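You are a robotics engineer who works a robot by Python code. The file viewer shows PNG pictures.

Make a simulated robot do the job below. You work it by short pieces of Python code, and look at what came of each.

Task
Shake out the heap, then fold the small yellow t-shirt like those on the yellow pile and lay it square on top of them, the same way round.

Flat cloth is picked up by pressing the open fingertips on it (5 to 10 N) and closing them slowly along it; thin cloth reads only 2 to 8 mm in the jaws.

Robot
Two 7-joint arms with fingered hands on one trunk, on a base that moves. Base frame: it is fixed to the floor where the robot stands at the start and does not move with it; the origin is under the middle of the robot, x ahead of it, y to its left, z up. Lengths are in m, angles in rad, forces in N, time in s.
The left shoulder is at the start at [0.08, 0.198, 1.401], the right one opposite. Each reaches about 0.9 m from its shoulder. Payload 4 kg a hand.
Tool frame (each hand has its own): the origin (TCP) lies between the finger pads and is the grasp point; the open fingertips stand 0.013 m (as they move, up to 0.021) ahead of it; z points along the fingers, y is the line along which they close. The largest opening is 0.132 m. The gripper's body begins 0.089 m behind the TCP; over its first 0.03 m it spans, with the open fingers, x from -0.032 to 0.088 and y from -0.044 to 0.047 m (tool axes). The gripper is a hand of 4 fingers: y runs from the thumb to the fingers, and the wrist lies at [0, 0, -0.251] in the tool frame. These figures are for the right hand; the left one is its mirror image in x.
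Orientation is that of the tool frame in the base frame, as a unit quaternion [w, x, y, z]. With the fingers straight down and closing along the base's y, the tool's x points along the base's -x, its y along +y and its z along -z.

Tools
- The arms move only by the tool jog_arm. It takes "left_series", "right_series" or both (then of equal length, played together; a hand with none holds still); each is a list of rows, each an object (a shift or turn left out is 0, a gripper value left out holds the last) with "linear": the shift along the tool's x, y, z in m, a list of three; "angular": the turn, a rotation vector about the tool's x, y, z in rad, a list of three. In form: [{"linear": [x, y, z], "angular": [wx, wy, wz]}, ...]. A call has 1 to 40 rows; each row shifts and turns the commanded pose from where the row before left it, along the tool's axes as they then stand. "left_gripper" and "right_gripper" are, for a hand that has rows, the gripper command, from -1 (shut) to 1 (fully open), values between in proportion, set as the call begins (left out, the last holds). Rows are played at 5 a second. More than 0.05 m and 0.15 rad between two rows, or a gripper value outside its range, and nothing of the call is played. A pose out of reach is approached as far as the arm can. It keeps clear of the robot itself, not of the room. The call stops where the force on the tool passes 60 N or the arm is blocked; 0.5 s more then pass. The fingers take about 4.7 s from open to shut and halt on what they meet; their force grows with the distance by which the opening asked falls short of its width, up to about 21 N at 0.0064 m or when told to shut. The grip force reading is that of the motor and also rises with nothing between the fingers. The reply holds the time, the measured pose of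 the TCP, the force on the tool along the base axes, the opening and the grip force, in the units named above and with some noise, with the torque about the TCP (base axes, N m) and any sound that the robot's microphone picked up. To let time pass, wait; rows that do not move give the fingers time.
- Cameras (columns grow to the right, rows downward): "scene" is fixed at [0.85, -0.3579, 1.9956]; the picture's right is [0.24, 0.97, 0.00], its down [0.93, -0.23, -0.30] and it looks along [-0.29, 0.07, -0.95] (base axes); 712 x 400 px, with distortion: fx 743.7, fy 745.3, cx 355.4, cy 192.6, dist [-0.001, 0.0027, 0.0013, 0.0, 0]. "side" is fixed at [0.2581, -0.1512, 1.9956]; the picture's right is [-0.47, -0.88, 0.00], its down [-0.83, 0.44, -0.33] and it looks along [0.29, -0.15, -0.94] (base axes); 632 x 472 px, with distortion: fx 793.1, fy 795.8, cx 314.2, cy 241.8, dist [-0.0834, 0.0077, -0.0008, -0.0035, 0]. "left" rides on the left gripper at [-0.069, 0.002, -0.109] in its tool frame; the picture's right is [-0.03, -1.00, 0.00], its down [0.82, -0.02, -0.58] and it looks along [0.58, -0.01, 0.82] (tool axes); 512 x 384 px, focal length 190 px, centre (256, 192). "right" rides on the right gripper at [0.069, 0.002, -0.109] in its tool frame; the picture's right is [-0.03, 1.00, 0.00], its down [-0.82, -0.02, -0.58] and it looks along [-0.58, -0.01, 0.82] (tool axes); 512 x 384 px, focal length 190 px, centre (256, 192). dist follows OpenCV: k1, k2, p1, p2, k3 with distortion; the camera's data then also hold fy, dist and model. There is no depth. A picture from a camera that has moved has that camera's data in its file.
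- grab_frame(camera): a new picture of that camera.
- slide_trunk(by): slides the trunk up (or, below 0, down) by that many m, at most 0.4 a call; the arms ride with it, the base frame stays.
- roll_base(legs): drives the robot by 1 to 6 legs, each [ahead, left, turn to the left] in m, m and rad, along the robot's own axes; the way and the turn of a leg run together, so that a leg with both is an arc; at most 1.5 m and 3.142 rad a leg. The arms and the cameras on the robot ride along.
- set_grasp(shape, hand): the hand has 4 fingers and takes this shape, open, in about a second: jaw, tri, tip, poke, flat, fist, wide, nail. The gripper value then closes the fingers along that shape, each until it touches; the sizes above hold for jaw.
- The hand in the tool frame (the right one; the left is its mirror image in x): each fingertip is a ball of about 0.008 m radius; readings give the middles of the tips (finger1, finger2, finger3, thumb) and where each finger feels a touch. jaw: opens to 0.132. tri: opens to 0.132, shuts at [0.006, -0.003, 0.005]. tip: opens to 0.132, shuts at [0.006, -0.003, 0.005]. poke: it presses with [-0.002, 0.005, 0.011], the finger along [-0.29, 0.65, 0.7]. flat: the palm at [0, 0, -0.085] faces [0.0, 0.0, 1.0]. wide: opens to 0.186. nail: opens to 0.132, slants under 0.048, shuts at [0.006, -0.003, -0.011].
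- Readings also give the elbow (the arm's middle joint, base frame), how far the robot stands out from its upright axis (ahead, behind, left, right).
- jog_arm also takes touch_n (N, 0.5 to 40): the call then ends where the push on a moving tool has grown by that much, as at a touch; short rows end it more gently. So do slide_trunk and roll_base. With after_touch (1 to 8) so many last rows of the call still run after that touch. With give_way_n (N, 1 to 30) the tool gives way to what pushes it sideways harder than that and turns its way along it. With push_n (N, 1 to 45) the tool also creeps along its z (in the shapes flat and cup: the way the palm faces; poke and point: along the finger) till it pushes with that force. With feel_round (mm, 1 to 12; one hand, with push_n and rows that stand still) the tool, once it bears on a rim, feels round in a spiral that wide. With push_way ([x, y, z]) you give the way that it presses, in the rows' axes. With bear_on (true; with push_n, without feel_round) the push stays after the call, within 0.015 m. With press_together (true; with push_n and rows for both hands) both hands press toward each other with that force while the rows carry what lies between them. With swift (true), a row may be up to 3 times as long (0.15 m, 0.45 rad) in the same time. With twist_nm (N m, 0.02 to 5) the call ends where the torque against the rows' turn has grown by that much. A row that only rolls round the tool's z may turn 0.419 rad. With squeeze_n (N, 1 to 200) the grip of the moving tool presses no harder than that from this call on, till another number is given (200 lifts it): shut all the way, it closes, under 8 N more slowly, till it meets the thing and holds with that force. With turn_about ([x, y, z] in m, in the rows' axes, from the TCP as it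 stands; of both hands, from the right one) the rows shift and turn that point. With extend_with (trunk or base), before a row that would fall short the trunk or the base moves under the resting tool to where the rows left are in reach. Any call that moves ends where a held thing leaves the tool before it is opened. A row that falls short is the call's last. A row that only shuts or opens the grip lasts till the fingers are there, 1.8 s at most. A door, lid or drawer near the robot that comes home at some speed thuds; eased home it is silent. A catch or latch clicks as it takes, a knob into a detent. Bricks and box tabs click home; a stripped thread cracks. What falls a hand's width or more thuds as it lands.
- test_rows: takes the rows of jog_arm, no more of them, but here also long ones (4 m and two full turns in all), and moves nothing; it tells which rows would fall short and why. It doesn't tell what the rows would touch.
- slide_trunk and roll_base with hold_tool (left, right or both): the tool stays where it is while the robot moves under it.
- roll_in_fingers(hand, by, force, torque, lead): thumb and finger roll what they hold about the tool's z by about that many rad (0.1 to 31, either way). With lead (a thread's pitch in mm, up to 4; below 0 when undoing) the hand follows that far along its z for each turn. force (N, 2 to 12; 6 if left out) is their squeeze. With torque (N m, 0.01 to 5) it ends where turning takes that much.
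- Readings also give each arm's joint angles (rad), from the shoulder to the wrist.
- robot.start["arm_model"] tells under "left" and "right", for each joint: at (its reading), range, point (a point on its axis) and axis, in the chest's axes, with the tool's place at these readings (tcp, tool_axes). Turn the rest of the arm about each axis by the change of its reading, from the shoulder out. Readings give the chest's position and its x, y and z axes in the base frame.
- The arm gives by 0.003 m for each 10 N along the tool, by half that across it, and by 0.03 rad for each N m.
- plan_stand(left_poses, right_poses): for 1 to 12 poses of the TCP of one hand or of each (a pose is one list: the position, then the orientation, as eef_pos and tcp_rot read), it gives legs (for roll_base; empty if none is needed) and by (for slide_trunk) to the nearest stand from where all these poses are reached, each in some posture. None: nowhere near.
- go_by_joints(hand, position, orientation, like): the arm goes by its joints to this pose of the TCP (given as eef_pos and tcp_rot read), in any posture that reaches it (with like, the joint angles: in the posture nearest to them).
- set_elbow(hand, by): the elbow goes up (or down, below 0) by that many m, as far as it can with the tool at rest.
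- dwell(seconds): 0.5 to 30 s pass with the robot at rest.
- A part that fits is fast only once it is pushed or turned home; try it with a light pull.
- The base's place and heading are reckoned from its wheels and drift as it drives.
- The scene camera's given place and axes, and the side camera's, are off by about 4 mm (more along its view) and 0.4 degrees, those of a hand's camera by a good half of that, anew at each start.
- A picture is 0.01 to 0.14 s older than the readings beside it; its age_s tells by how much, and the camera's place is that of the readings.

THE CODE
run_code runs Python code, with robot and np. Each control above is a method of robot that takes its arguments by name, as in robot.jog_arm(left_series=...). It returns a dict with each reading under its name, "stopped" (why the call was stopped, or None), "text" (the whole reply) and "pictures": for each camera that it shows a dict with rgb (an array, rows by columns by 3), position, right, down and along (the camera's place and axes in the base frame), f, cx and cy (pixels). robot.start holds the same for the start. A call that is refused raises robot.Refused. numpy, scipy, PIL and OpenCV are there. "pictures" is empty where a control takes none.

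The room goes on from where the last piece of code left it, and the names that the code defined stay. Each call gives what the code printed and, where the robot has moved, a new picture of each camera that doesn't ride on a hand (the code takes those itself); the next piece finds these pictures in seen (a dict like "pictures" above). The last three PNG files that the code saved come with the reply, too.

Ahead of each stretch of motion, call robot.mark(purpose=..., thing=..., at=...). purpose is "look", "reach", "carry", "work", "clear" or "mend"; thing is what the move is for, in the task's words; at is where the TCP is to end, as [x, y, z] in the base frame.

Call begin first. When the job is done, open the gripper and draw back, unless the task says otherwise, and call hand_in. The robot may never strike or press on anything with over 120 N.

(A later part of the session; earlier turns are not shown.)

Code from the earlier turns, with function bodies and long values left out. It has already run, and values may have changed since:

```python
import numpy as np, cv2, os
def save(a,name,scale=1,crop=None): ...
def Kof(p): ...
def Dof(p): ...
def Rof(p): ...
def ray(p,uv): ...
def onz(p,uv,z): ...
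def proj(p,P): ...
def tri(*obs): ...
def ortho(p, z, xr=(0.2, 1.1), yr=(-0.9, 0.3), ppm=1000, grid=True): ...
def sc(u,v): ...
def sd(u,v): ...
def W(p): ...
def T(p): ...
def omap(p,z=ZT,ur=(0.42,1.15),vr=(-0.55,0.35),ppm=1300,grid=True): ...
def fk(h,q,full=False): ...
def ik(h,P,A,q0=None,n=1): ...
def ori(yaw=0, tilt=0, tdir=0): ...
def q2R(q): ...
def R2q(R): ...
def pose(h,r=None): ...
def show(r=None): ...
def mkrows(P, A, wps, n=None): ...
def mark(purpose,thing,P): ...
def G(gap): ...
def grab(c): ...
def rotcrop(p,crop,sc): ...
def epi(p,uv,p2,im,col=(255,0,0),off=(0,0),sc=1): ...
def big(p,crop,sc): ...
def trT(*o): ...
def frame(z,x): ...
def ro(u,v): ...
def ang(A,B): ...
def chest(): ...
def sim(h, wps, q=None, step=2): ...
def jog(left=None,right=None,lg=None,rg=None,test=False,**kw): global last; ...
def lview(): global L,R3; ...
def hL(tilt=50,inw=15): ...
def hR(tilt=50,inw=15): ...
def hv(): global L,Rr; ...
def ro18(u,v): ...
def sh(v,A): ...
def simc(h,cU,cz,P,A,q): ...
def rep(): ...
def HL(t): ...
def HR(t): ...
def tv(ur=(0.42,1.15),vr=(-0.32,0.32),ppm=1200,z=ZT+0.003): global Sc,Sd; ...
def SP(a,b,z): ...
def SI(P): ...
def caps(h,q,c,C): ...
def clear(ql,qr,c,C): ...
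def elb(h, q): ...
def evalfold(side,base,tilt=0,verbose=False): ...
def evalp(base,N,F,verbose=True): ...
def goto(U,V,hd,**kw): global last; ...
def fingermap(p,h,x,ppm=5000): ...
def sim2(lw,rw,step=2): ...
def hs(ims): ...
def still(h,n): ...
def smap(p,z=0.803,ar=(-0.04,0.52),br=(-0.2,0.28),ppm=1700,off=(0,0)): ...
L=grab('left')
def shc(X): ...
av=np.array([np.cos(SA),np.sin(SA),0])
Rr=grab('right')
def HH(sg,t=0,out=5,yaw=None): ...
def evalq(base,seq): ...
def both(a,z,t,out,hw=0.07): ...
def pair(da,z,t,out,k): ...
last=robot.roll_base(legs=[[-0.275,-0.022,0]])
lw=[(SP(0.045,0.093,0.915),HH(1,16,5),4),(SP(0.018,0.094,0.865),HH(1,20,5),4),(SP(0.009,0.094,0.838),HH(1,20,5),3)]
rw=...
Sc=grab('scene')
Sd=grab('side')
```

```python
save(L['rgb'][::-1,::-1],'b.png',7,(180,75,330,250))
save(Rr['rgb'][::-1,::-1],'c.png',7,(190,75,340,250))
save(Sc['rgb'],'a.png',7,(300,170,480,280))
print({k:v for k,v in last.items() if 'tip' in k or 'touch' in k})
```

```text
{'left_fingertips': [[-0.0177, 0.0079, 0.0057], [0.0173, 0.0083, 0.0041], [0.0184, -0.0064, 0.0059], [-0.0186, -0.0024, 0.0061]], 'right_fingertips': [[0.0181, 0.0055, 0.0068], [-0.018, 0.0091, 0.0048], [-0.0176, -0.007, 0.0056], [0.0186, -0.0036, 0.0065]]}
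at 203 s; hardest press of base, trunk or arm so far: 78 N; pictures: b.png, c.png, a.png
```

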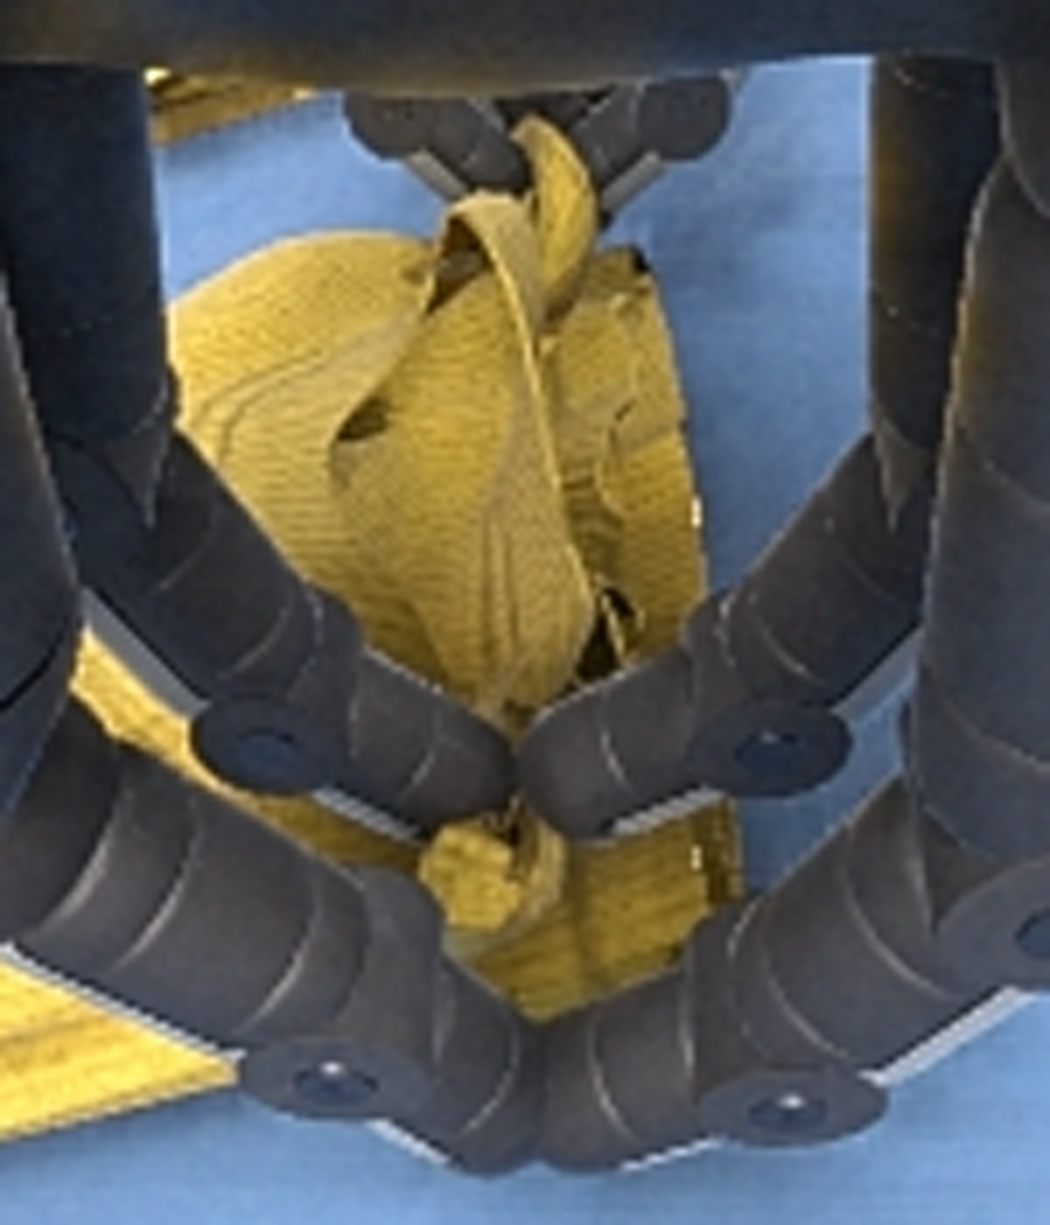

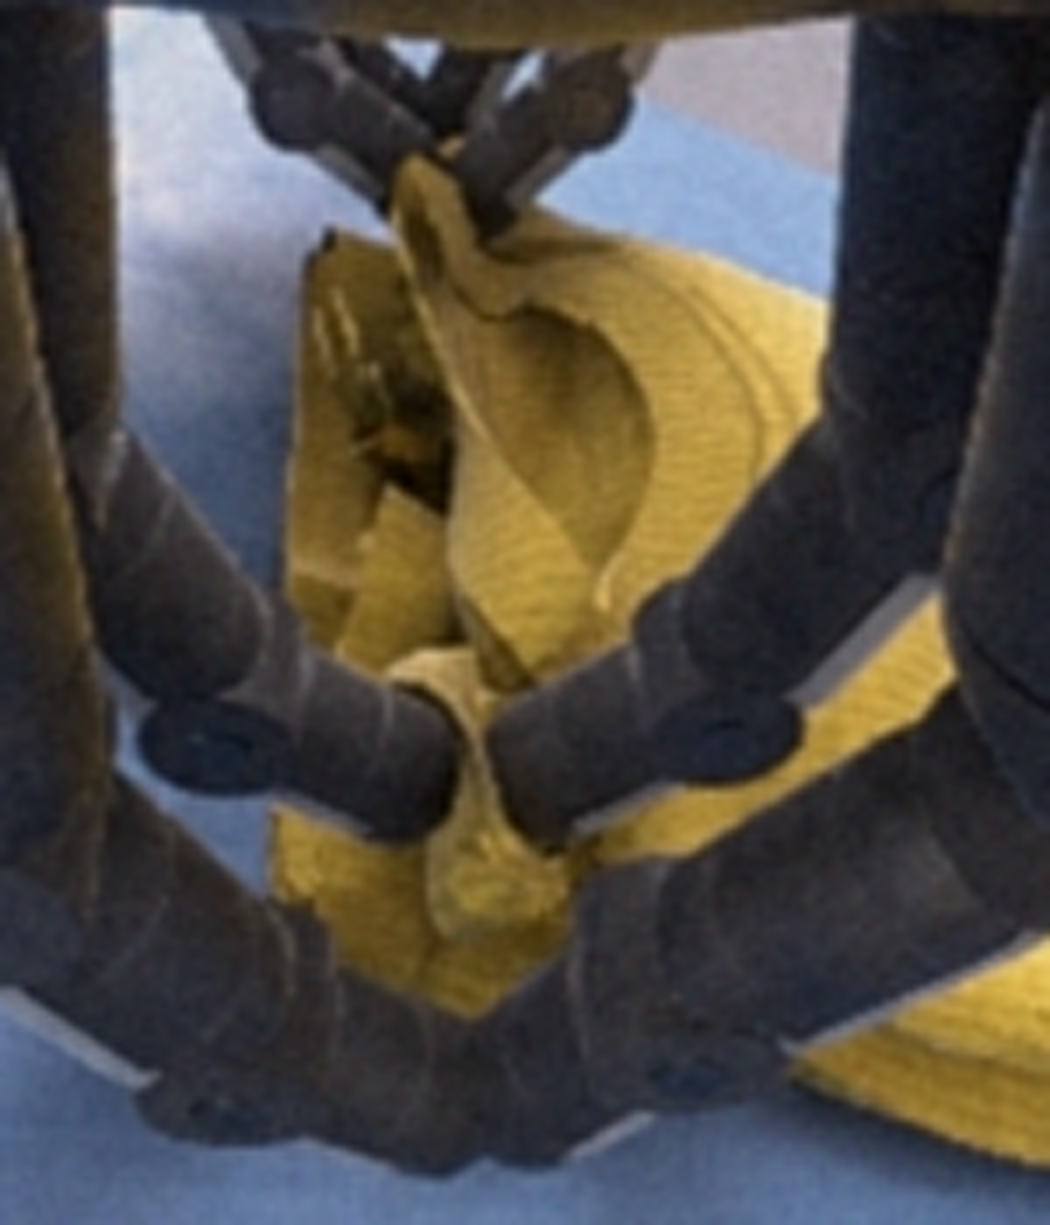

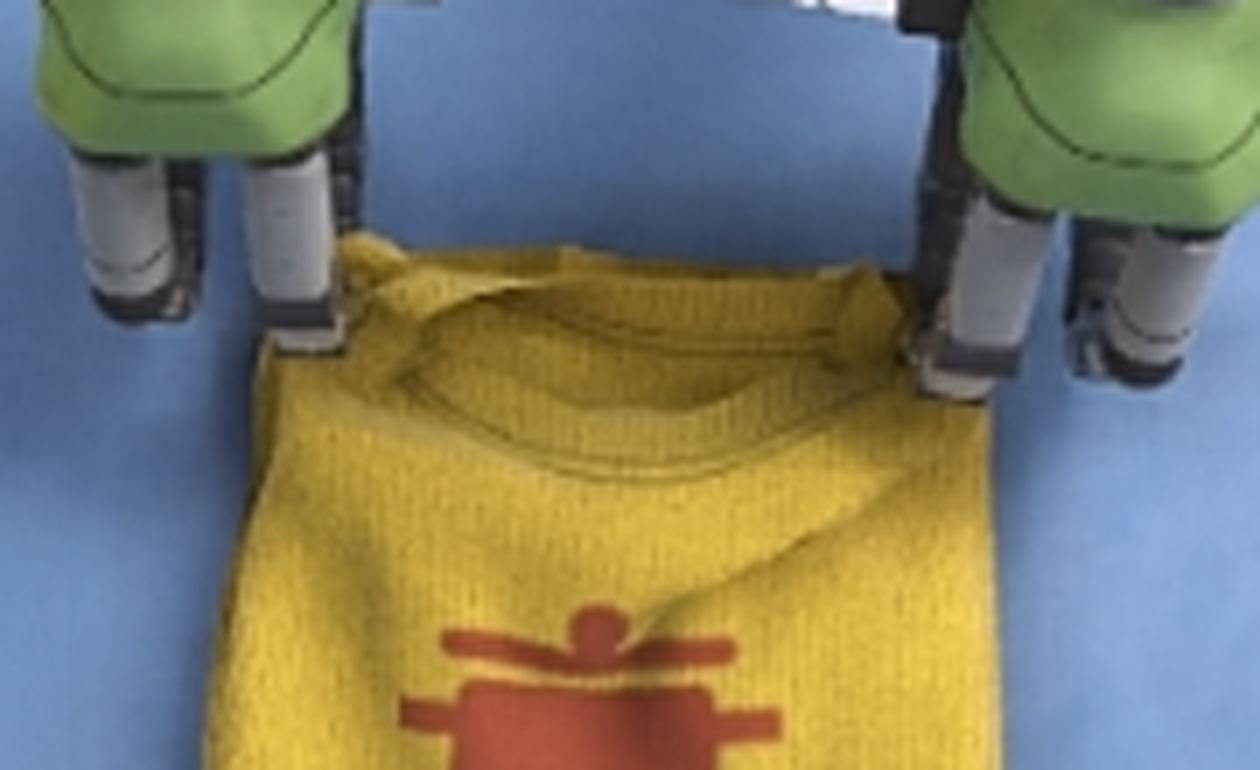

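```python
lw=[(SP(0.003,0.097,0.830),HH(1,8,3),4)]
rw=[(SP(0.005,-0.091,0.830),HH(-1,8,3),4)]
sim2(lw,rw)
jog(lw,rw)
jog([(SP(0.003,0.097,0.830),HH(1,8,3),3),(SP(0.005,0.097,0.838),HH(1,3,2),5)],[(SP(0.005,-0.091,0.830),HH(-1,8,3),3),(SP(0.007,-0.091,0.838),HH(-1,3,2),5)],lg=G(0.05),rg=G(0.05))
Sc=grab('scene');Sd=grab('side')
hv()
save(np.hstack([smap(L,0.808,(-0.06,0.1),(0.0,0.14),4500),smap(Rr,0.808,(-0.06,0.1),(-0.14,0.0),4500)]),'b.png')
save(Sc['rgb'],'a.png',5,(280,160,500,360))
```

```text
clear 0.077 zmin 0.93 | l e0.000 [ 0.02 -0.52  1.15  1.29  0.83 -2.21 -2.29] el[-0.01  0.2 ] r0.05 m0.003 | r e0.000 [-0.48 -0.23  1.02  1.11  0.75 -2.17 -1.98] el[0.04 0.21] r0.05 m0.002
t 205.9 stopped None chest [ 0.12  -0.11   1.272]
left [0.5745 0.0873 0.8293] z [ 0.14 -0.04 -0.99] y [-0.99 -0.08 -0.14] F [-0.6 -0.7  1.5] gap 0.0 gf 21.1 q [ 0.02 -0.53  1.14  1.3   0.83 -2.21 -2.3 ]
right [ 0.5921 -0.0992  0.8297] z [ 0.13  0.07 -0.99] y [-0.99 -0.08 -0.14] F [-0.5 -0.9  1.2] gap 0.0 gf 21.2 q [-0.48 -0.24  1.02  1.11  0.76 -2.17 -1.98]
t 208.0 stopped None chest [ 0.12  -0.11   1.272]
left [0.5761 0.0885 0.8388] z [ 0.06 -0.03 -1.  ] y [-1.   -0.08 -0.05] F [-1.  -0.1 -0.1] gap 0.0499 gf 0.0 q [ 0.01 -0.47  1.22  1.16  0.9  -2.35 -2.19]
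right [ 0.5929 -0.0993  0.8383] z [ 0.05  0.04 -1.  ] y [-0.99 -0.09 -0.05] F [ 1.  -0.5 -0.3] gap 0.0506 gf 0.0 q [-0.48 -0.16  1.07  0.98  0.85 -2.3  -1.91]
at 208 s; hardest press of base, trunk or arm so far: 78 N; pictures: scene, side, c.png, b.png, a.png
```

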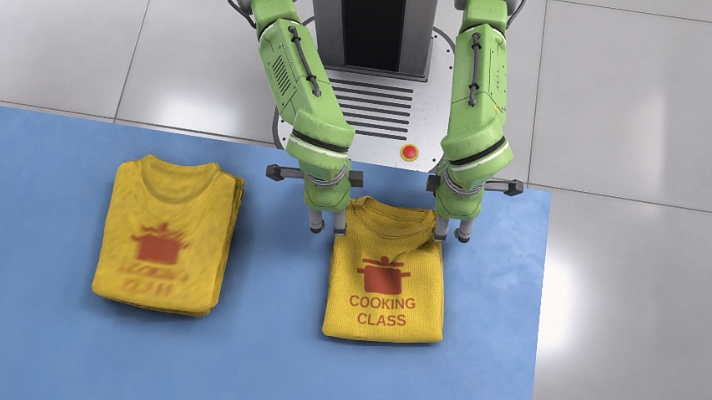

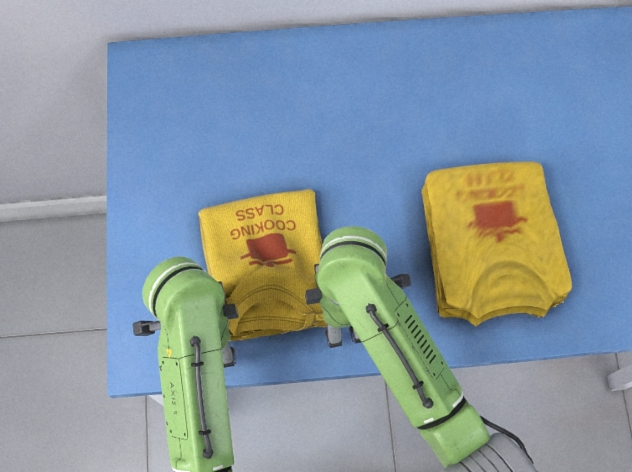

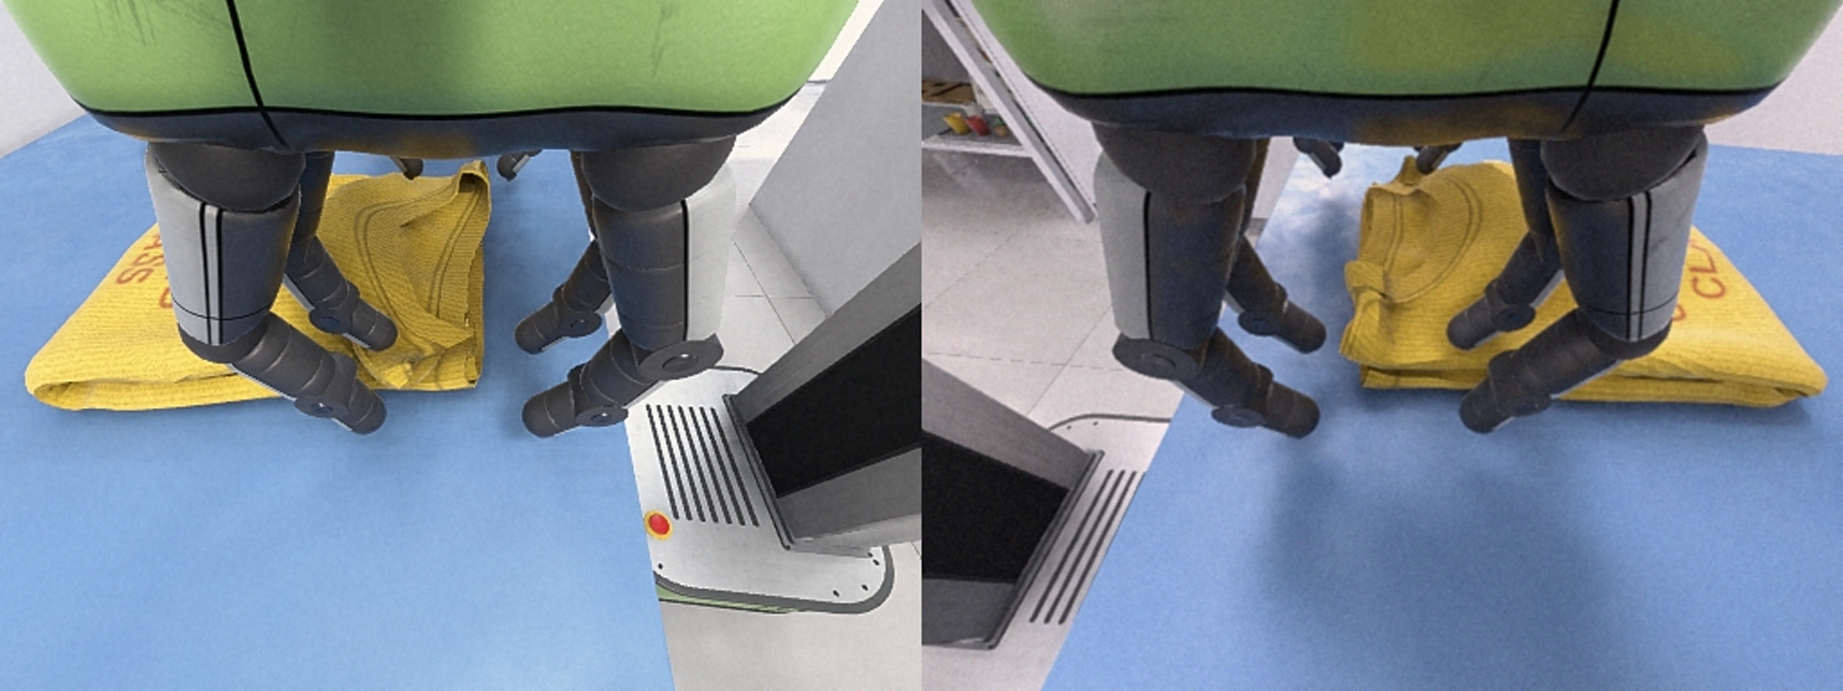

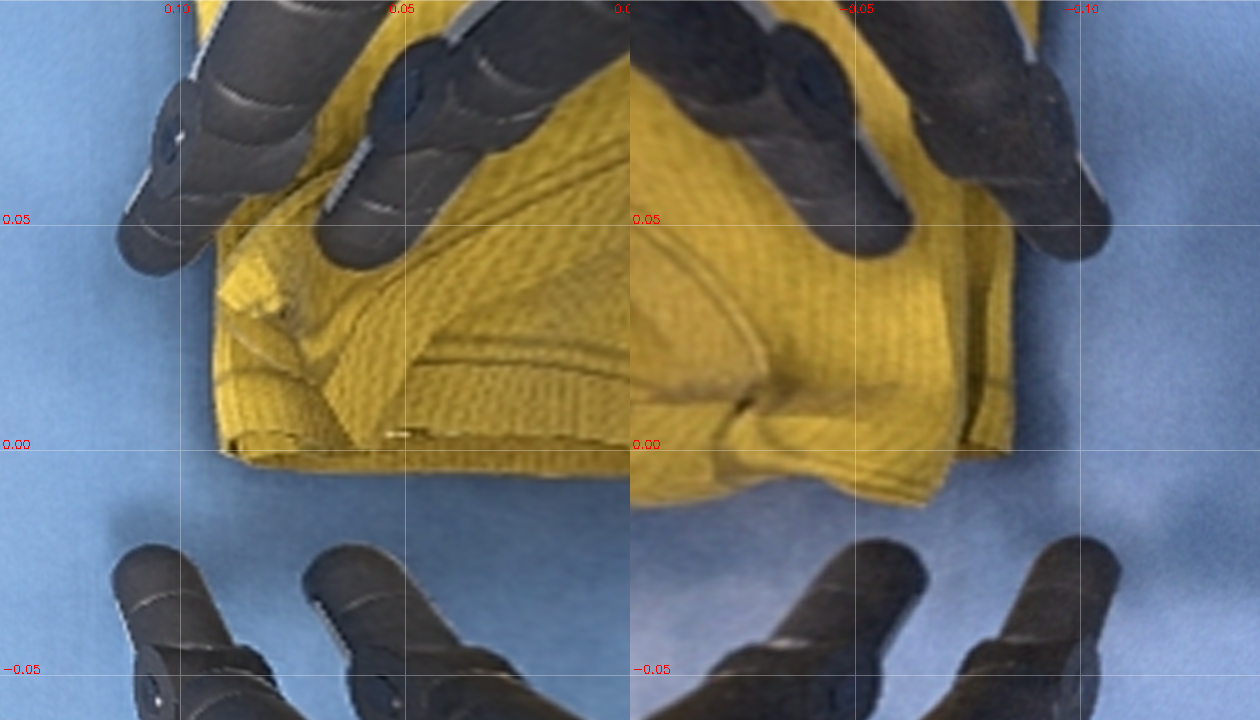

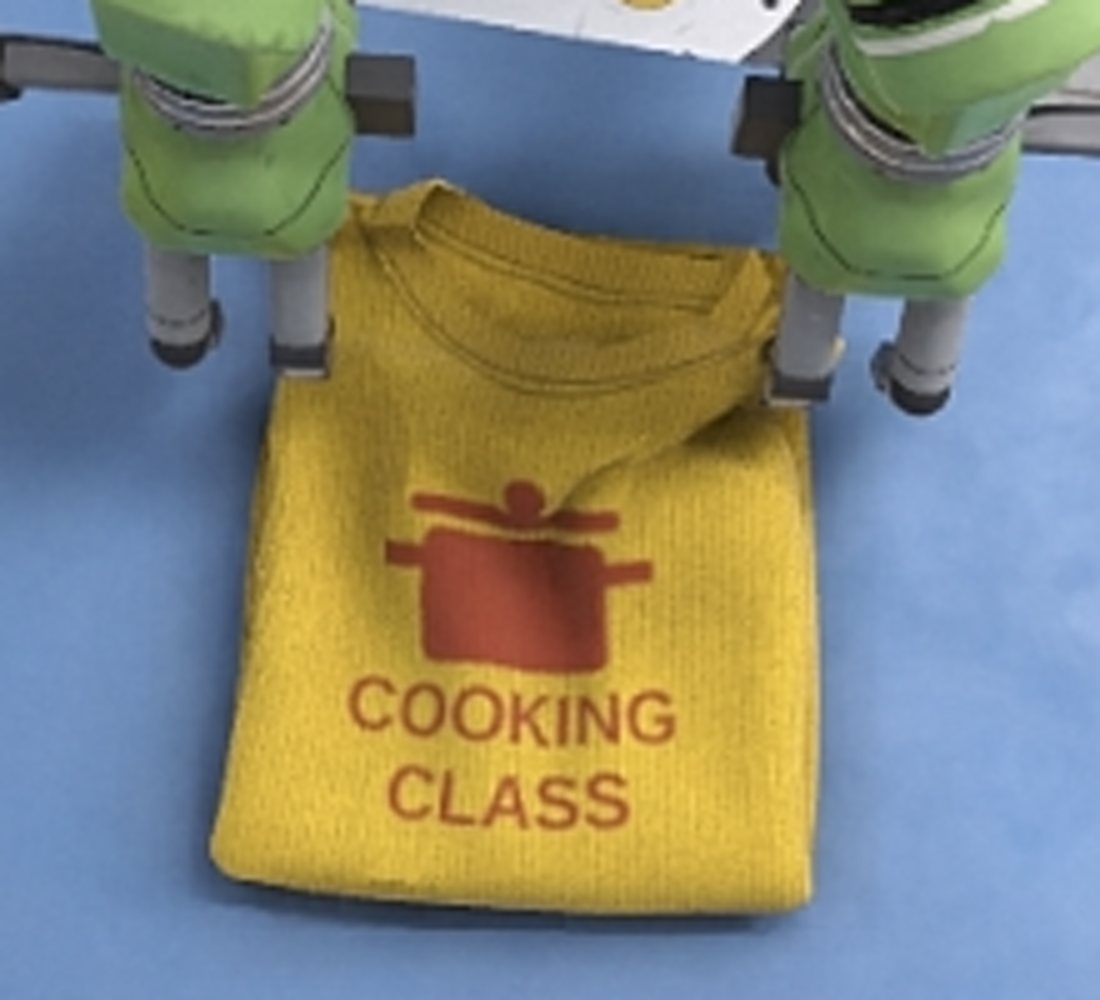

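```python
Ls=[grab('left')['rgb'].astype(np.float32) for i in range(4)];Rs_=[grab('right')['rgb'].astype(np.float32) for i in range(4)]
La=np.mean(Ls,0).astype(np.uint8);Ra=np.mean(Rs_,0).astype(np.uint8)
save(La[::-1,::-1],'b.png',8,(160,80,310,240))
save(Ra[::-1,::-1],'c.png',8,(200,75,350,235))
save(Sd['rgb'],'a.png',6,(180,170,360,370))
```

```text
at 208 s; hardest press of base, trunk or arm so far: 78 N; pictures: b.png, c.png, a.png
```

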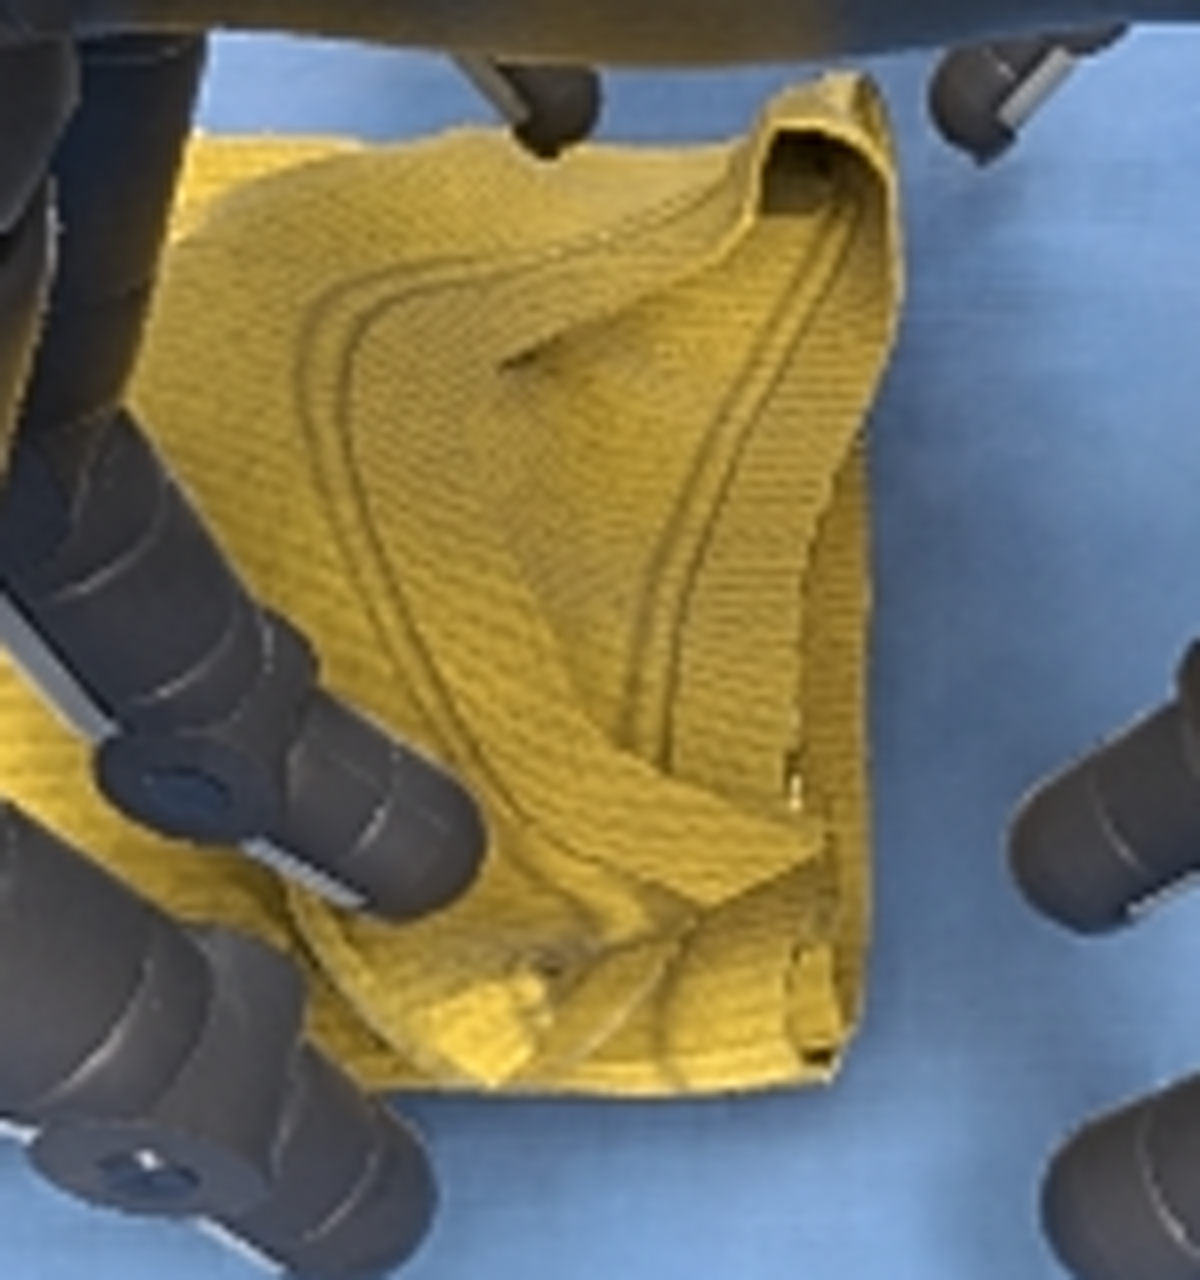

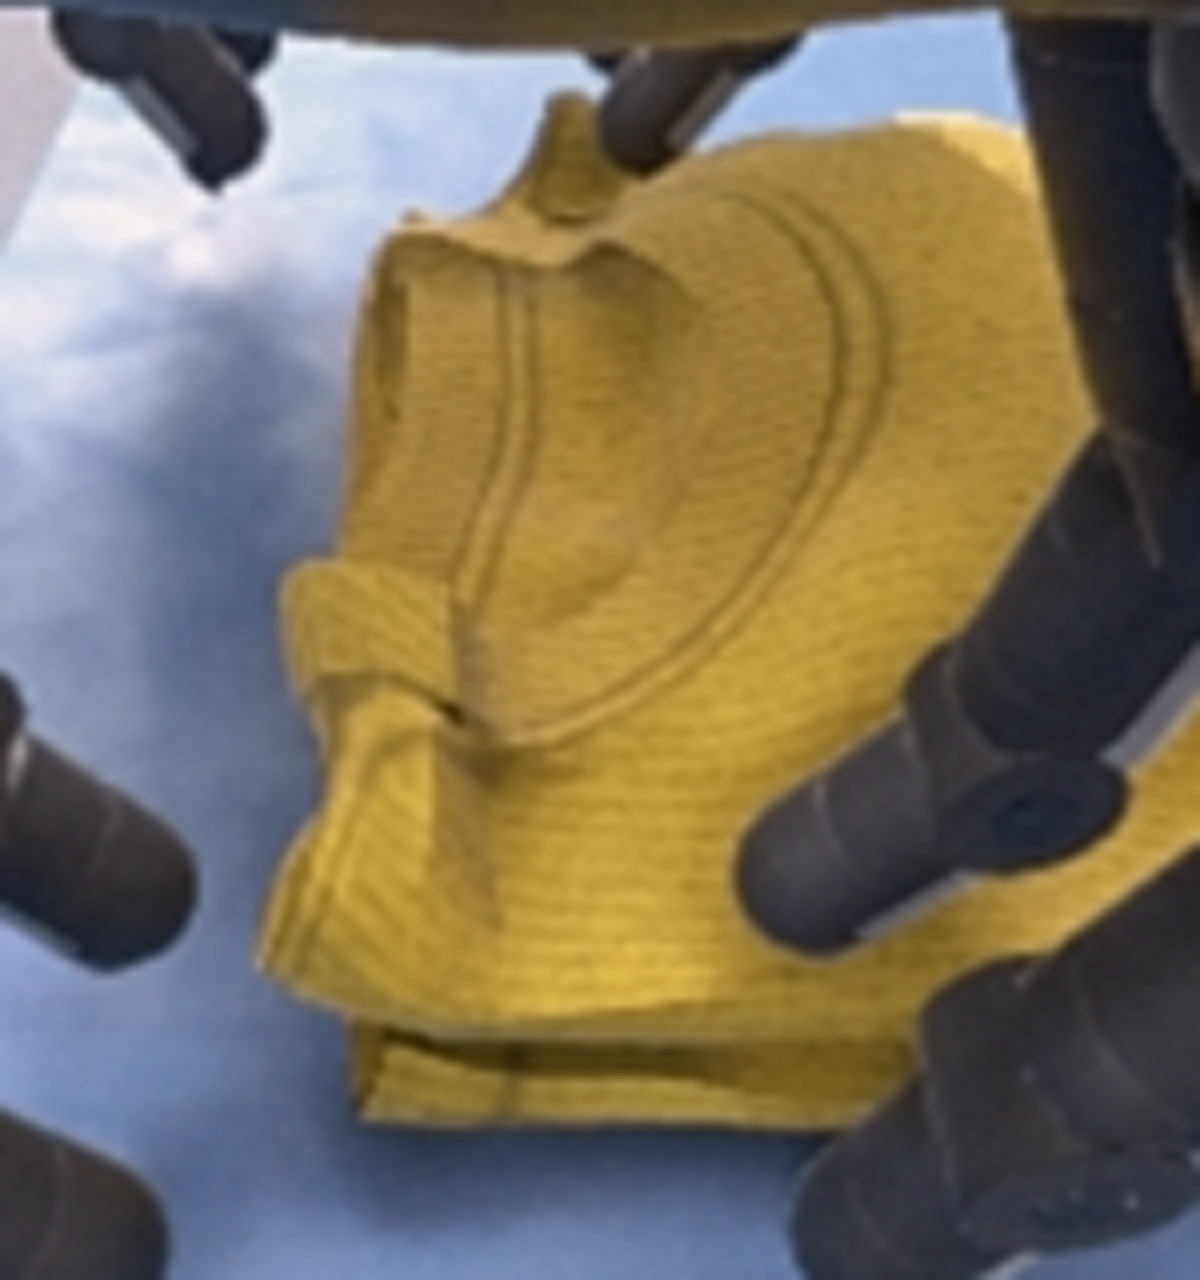

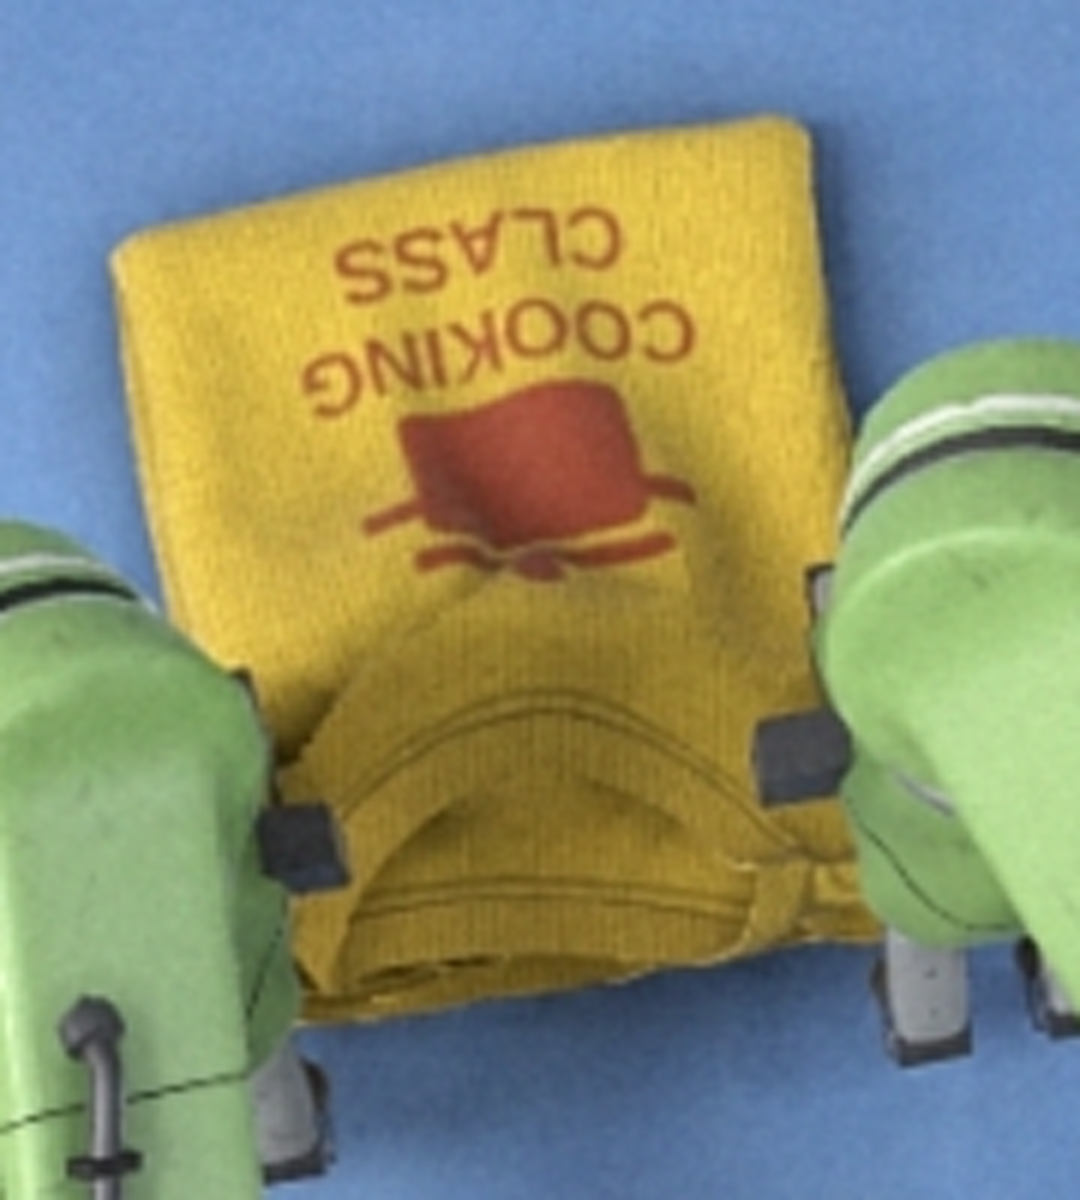

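```python
mark('reach','small yellow t-shirt',SP(0.017,0.003,0.816))
AL=HH(1,3,0);AR=HH(-1,3,0)
lw=[(SP(0.017,0.093,0.840),AL,2),(SP(0.019,0.092,0.822),AL,3)]
rw=[(SP(0.014,-0.086,0.840),AR,2),(SP(0.016,-0.085,0.822),AR,3)]
sim2(lw,rw)
jog(lw,rw)
jog(still('left',5),still('right',5),push_n=7,bear_on=True)
print({k:v for k,v in last.items() if 'tip' in k or 'touch' in k})
hv()
save(np.hstack([L['rgb'][::-1,::-1][70:270,130:360],Rr['rgb'][::-1,::-1][70:270,150:380]]),'b.png',4)
```

```text
clear 0.059 zmin 0.95 | l e0.000 [-0.02 -0.41  1.2   1.11  0.87 -2.35 -2.17] el[0.01 0.2 ] r0.02 m0.006 | r e0.000 [-0.49 -0.1   1.04  0.93  0.82 -2.3  -1.89] el[0.06 0.2 ] r0.02 m0.005
clear 0.057 zmin 0.94 | l e0.000 [-0.02 -0.38  1.14  1.11  0.82 -2.29 -2.21] el[0.01 0.2 ] r0.00 m0.006 | r e0.000 [-0.49 -0.08  0.98  0.94  0.78 -2.24 -1.93] el[0.07 0.2 ] r0.00 m0.006
t 209.6 stopped None chest [ 0.12  -0.11   1.272]
left [0.5897 0.0841 0.8231] z [ 0.05 -0.   -1.  ] y [-1.   -0.08 -0.05] F [-0.9 -0.3  3.4] gap 0.0499 gf 0.0 q [-0.02 -0.39  1.15  1.12  0.84 -2.29 -2.22]
right [ 0.6026 -0.092   0.8224] z [ 0.05  0.01 -1.  ] y [-1.   -0.08 -0.05] F [ 1.2 -1.6  0.2] gap 0.0504 gf 0.0 q [-0.49 -0.09  0.99  0.93  0.78 -2.24 -1.92]
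t 210.8 stopped None chest [ 0.118 -0.11   1.272]
left [0.5899 0.0838 0.8217] z [ 0.06 -0.   -1.  ] y [-0.99 -0.08 -0.06] F [-1.  -0.2  6.3] gap 0.0497 gf 0.1 q [-0.02 -0.39  1.14  1.12  0.83 -2.28 -2.22]
right [ 0.6029 -0.0916  0.8181] z [ 0.06  0.01 -1.  ] y [-0.99 -0.08 -0.06] F [-0.6 -2.4  5. ] gap 0.0504 gf 0.1 q [-0.49 -0.09  0.97  0.94  0.76 -2.21 -1.94]
{'left_fingertips': [[-0.018, 0.0329, 0.005], [0.0172, 0.033, 0.0053], [0.0175, -0.0326, 0.0046], [-0.0184, -0.0324, 0.0051]], 'right_fingertips': [[0.0181, 0.0337, 0.0049], [-0.0177, 0.0338, 0.0051], [-0.0187, -0.0331, 0.0043], [0.0182, -0.0326, 0.0054]]}
at 211 s; hardest press of base, trunk or arm so far: 78 N; pictures: scene, side, c.png, b.png
```

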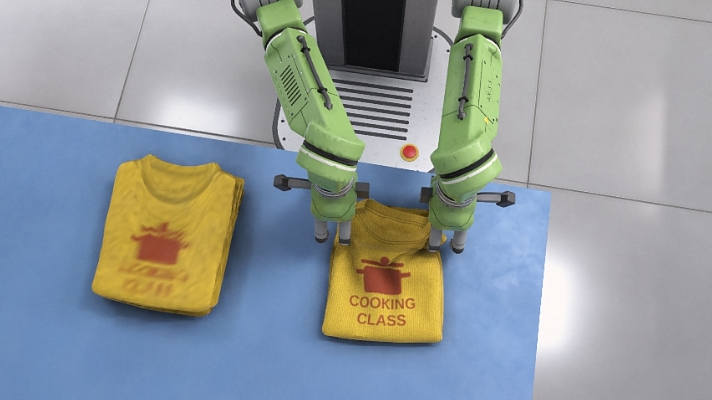

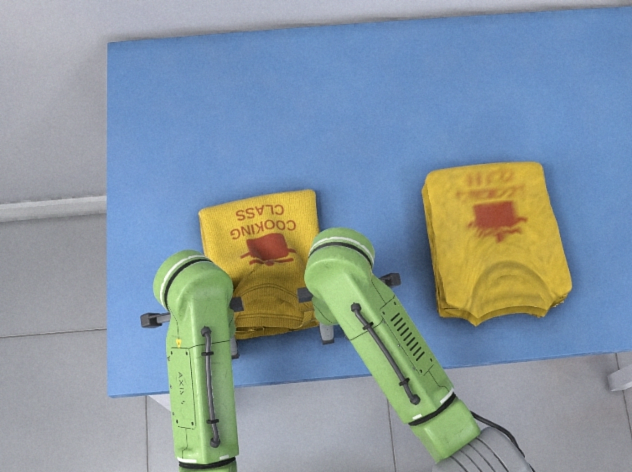

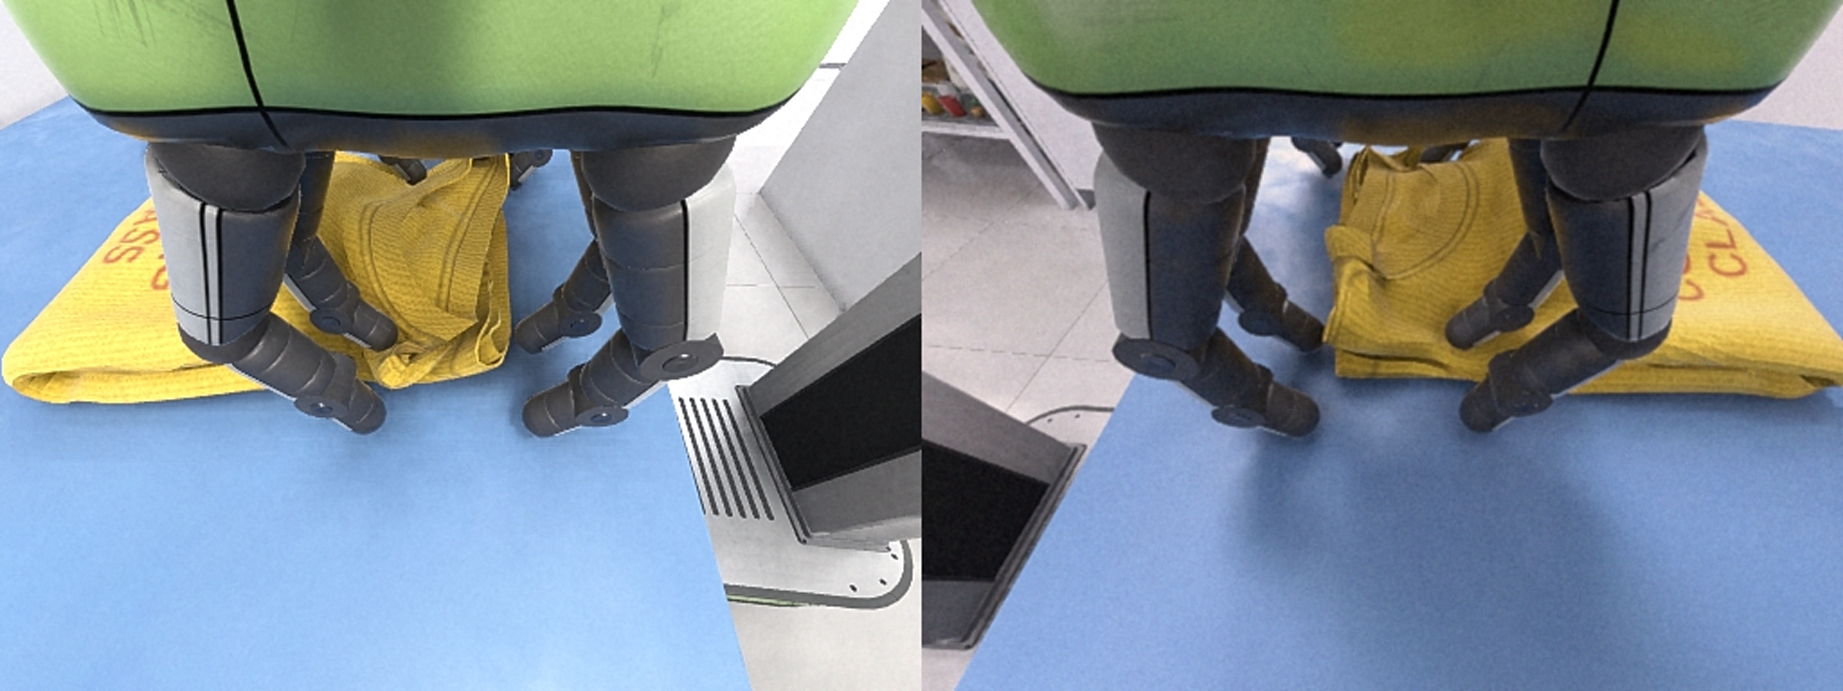

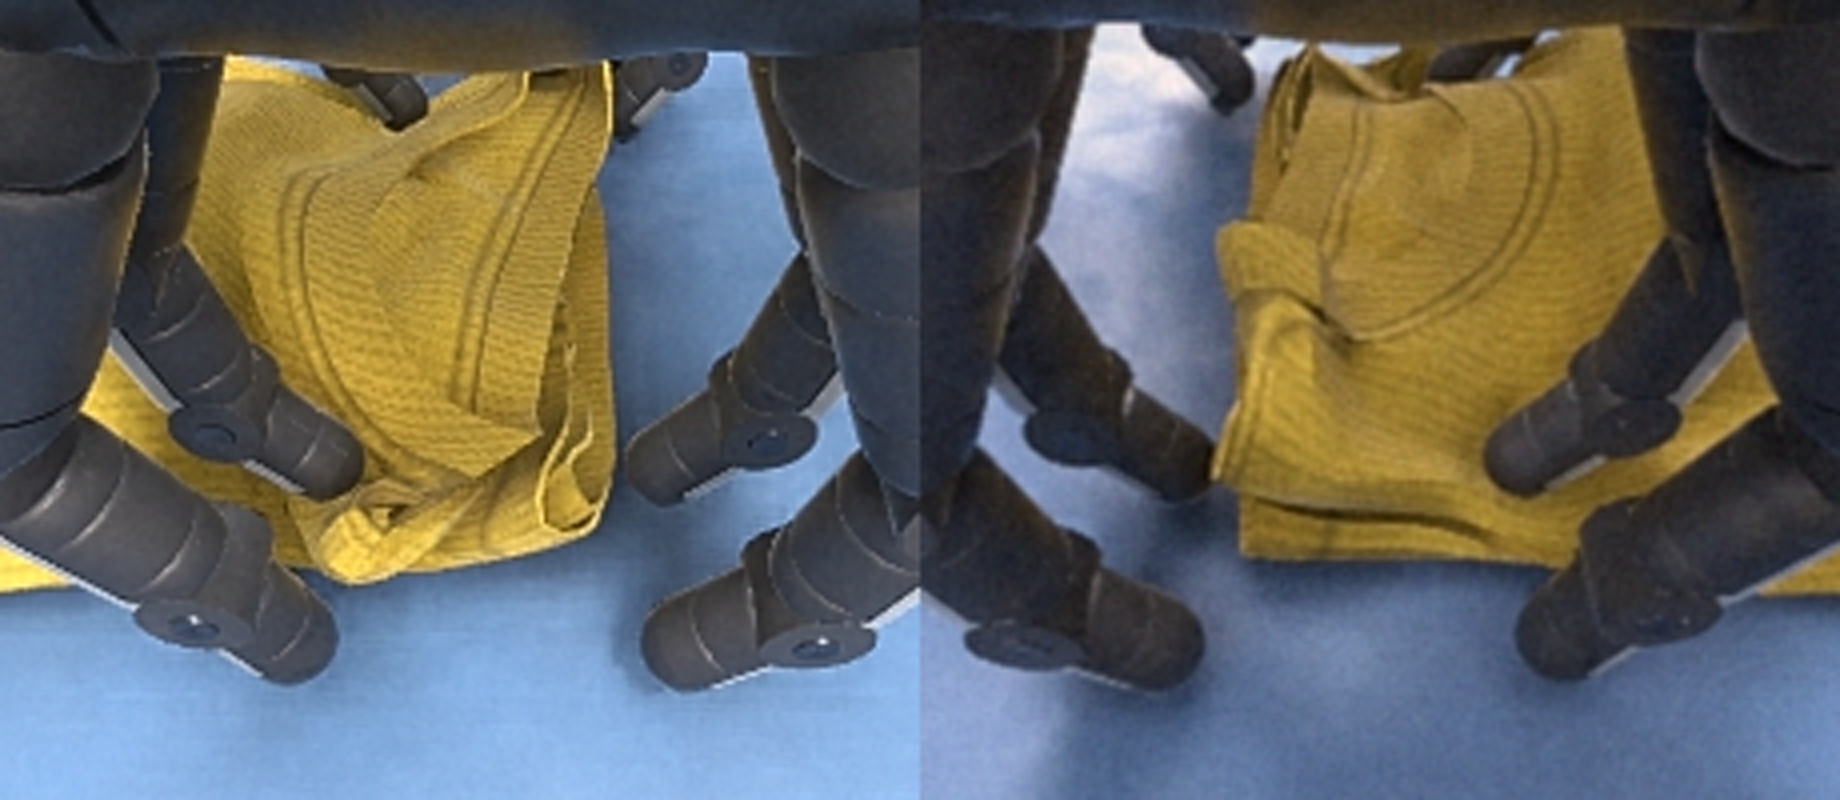

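```python
AL=HH(1,9,0);AR=HH(-1,6,0)
Pl=pose('left')[0];Pr=pose('right')[0]
jog([(Pl+[0,0,-0.002],AL,2),(Pl+[0,0,-0.002],AL,2)],[(Pr+[0,0,-0.001],AR,2),(Pr+[0,0,-0.001],AR,2)],push_n=7,bear_on=True)
Pl=pose('left')[0];Pr=pose('right')[0]
a3=np.array([av[0],av[1],0])
jog([(Pl+0.010*a3,None,8),(Pl+0.010*a3,None,5)],[(Pr+0.017*a3,None,8),(Pr+0.017*a3,None,5)],lg=-1,rg=-1,push_n=7)
print({k:v for k,v in last.items() if 'tip' in k or 'touch' in k})
hv()
save(np.hstack([L['rgb'][::-1,::-1][70:270,130:360],Rr['rgb'][::-1,::-1][70:270,150:380]]),'b.png',4)
Sc=grab('scene');save(Sc['rgb'],'a.png',5,(280,160,500,360))
```

```text
t 212.0 stopped None chest [ 0.118 -0.11   1.272]
left [0.5898 0.0842 0.8193] z [ 0.15  0.01 -0.99] y [-0.98 -0.08 -0.15] F [-2.6  0.3  5.1] gap 0.0495 gf 0.0 q [-0.03 -0.46  1.09  1.26  0.73 -2.15 -2.3 ]
right [ 0.6028 -0.0915  0.8173] z [ 0.1   0.01 -1.  ] y [-0.99 -0.08 -0.1 ] F [ 0.2 -0.4  7.4] gap 0.0499 gf 0.1 q [-0.51 -0.11  0.97  0.98  0.72 -2.18 -1.96]
  ! left_touch: [-, [0.0196, 0.0328, 0.0153], -, -]
  ! right_touch: [[0.0182, 0.0331, 0.0146], [-0.0194, 0.0324, 0.0147], -, -]
t 215.1 stopped None chest [ 0.119 -0.11   1.272]
left [0.6    0.0852 0.8184] z [ 0.15  0.02 -0.99] y [-0.98 -0.08 -0.15] F [-1.9  0.4  4. ] gap 0.0 gf 21.0 q [-0.03 -0.42  1.08  1.22  0.72 -2.15 -2.3 ]
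right [ 0.6195 -0.0903  0.8179] z [ 0.09  0.01 -1.  ] y [-0.99 -0.08 -0.09] F [-0.4 -0.7  4.7] gap 0.0 gf 21.3 q [-0.49 -0.04  0.93  0.94  0.71 -2.16 -1.98]
{'left_fingertips': [[-0.018, 0.0065, 0.0074], [0.018, 0.0002, 0.0029], [0.0185, -0.0187, 0.003], [-0.0184, -0.0024, 0.0063]], 'right_fingertips': [[0.0185, 0.006, 0.0071], [-0.0182, 0.004, 0.0053], [-0.0177, -0.0147, 0.0042], [0.0183, -0.0025, 0.0057]]}
at 217 s; hardest press of base, trunk or arm so far: 78 N; pictures: scene, side, c.png, b.png, a.png
```

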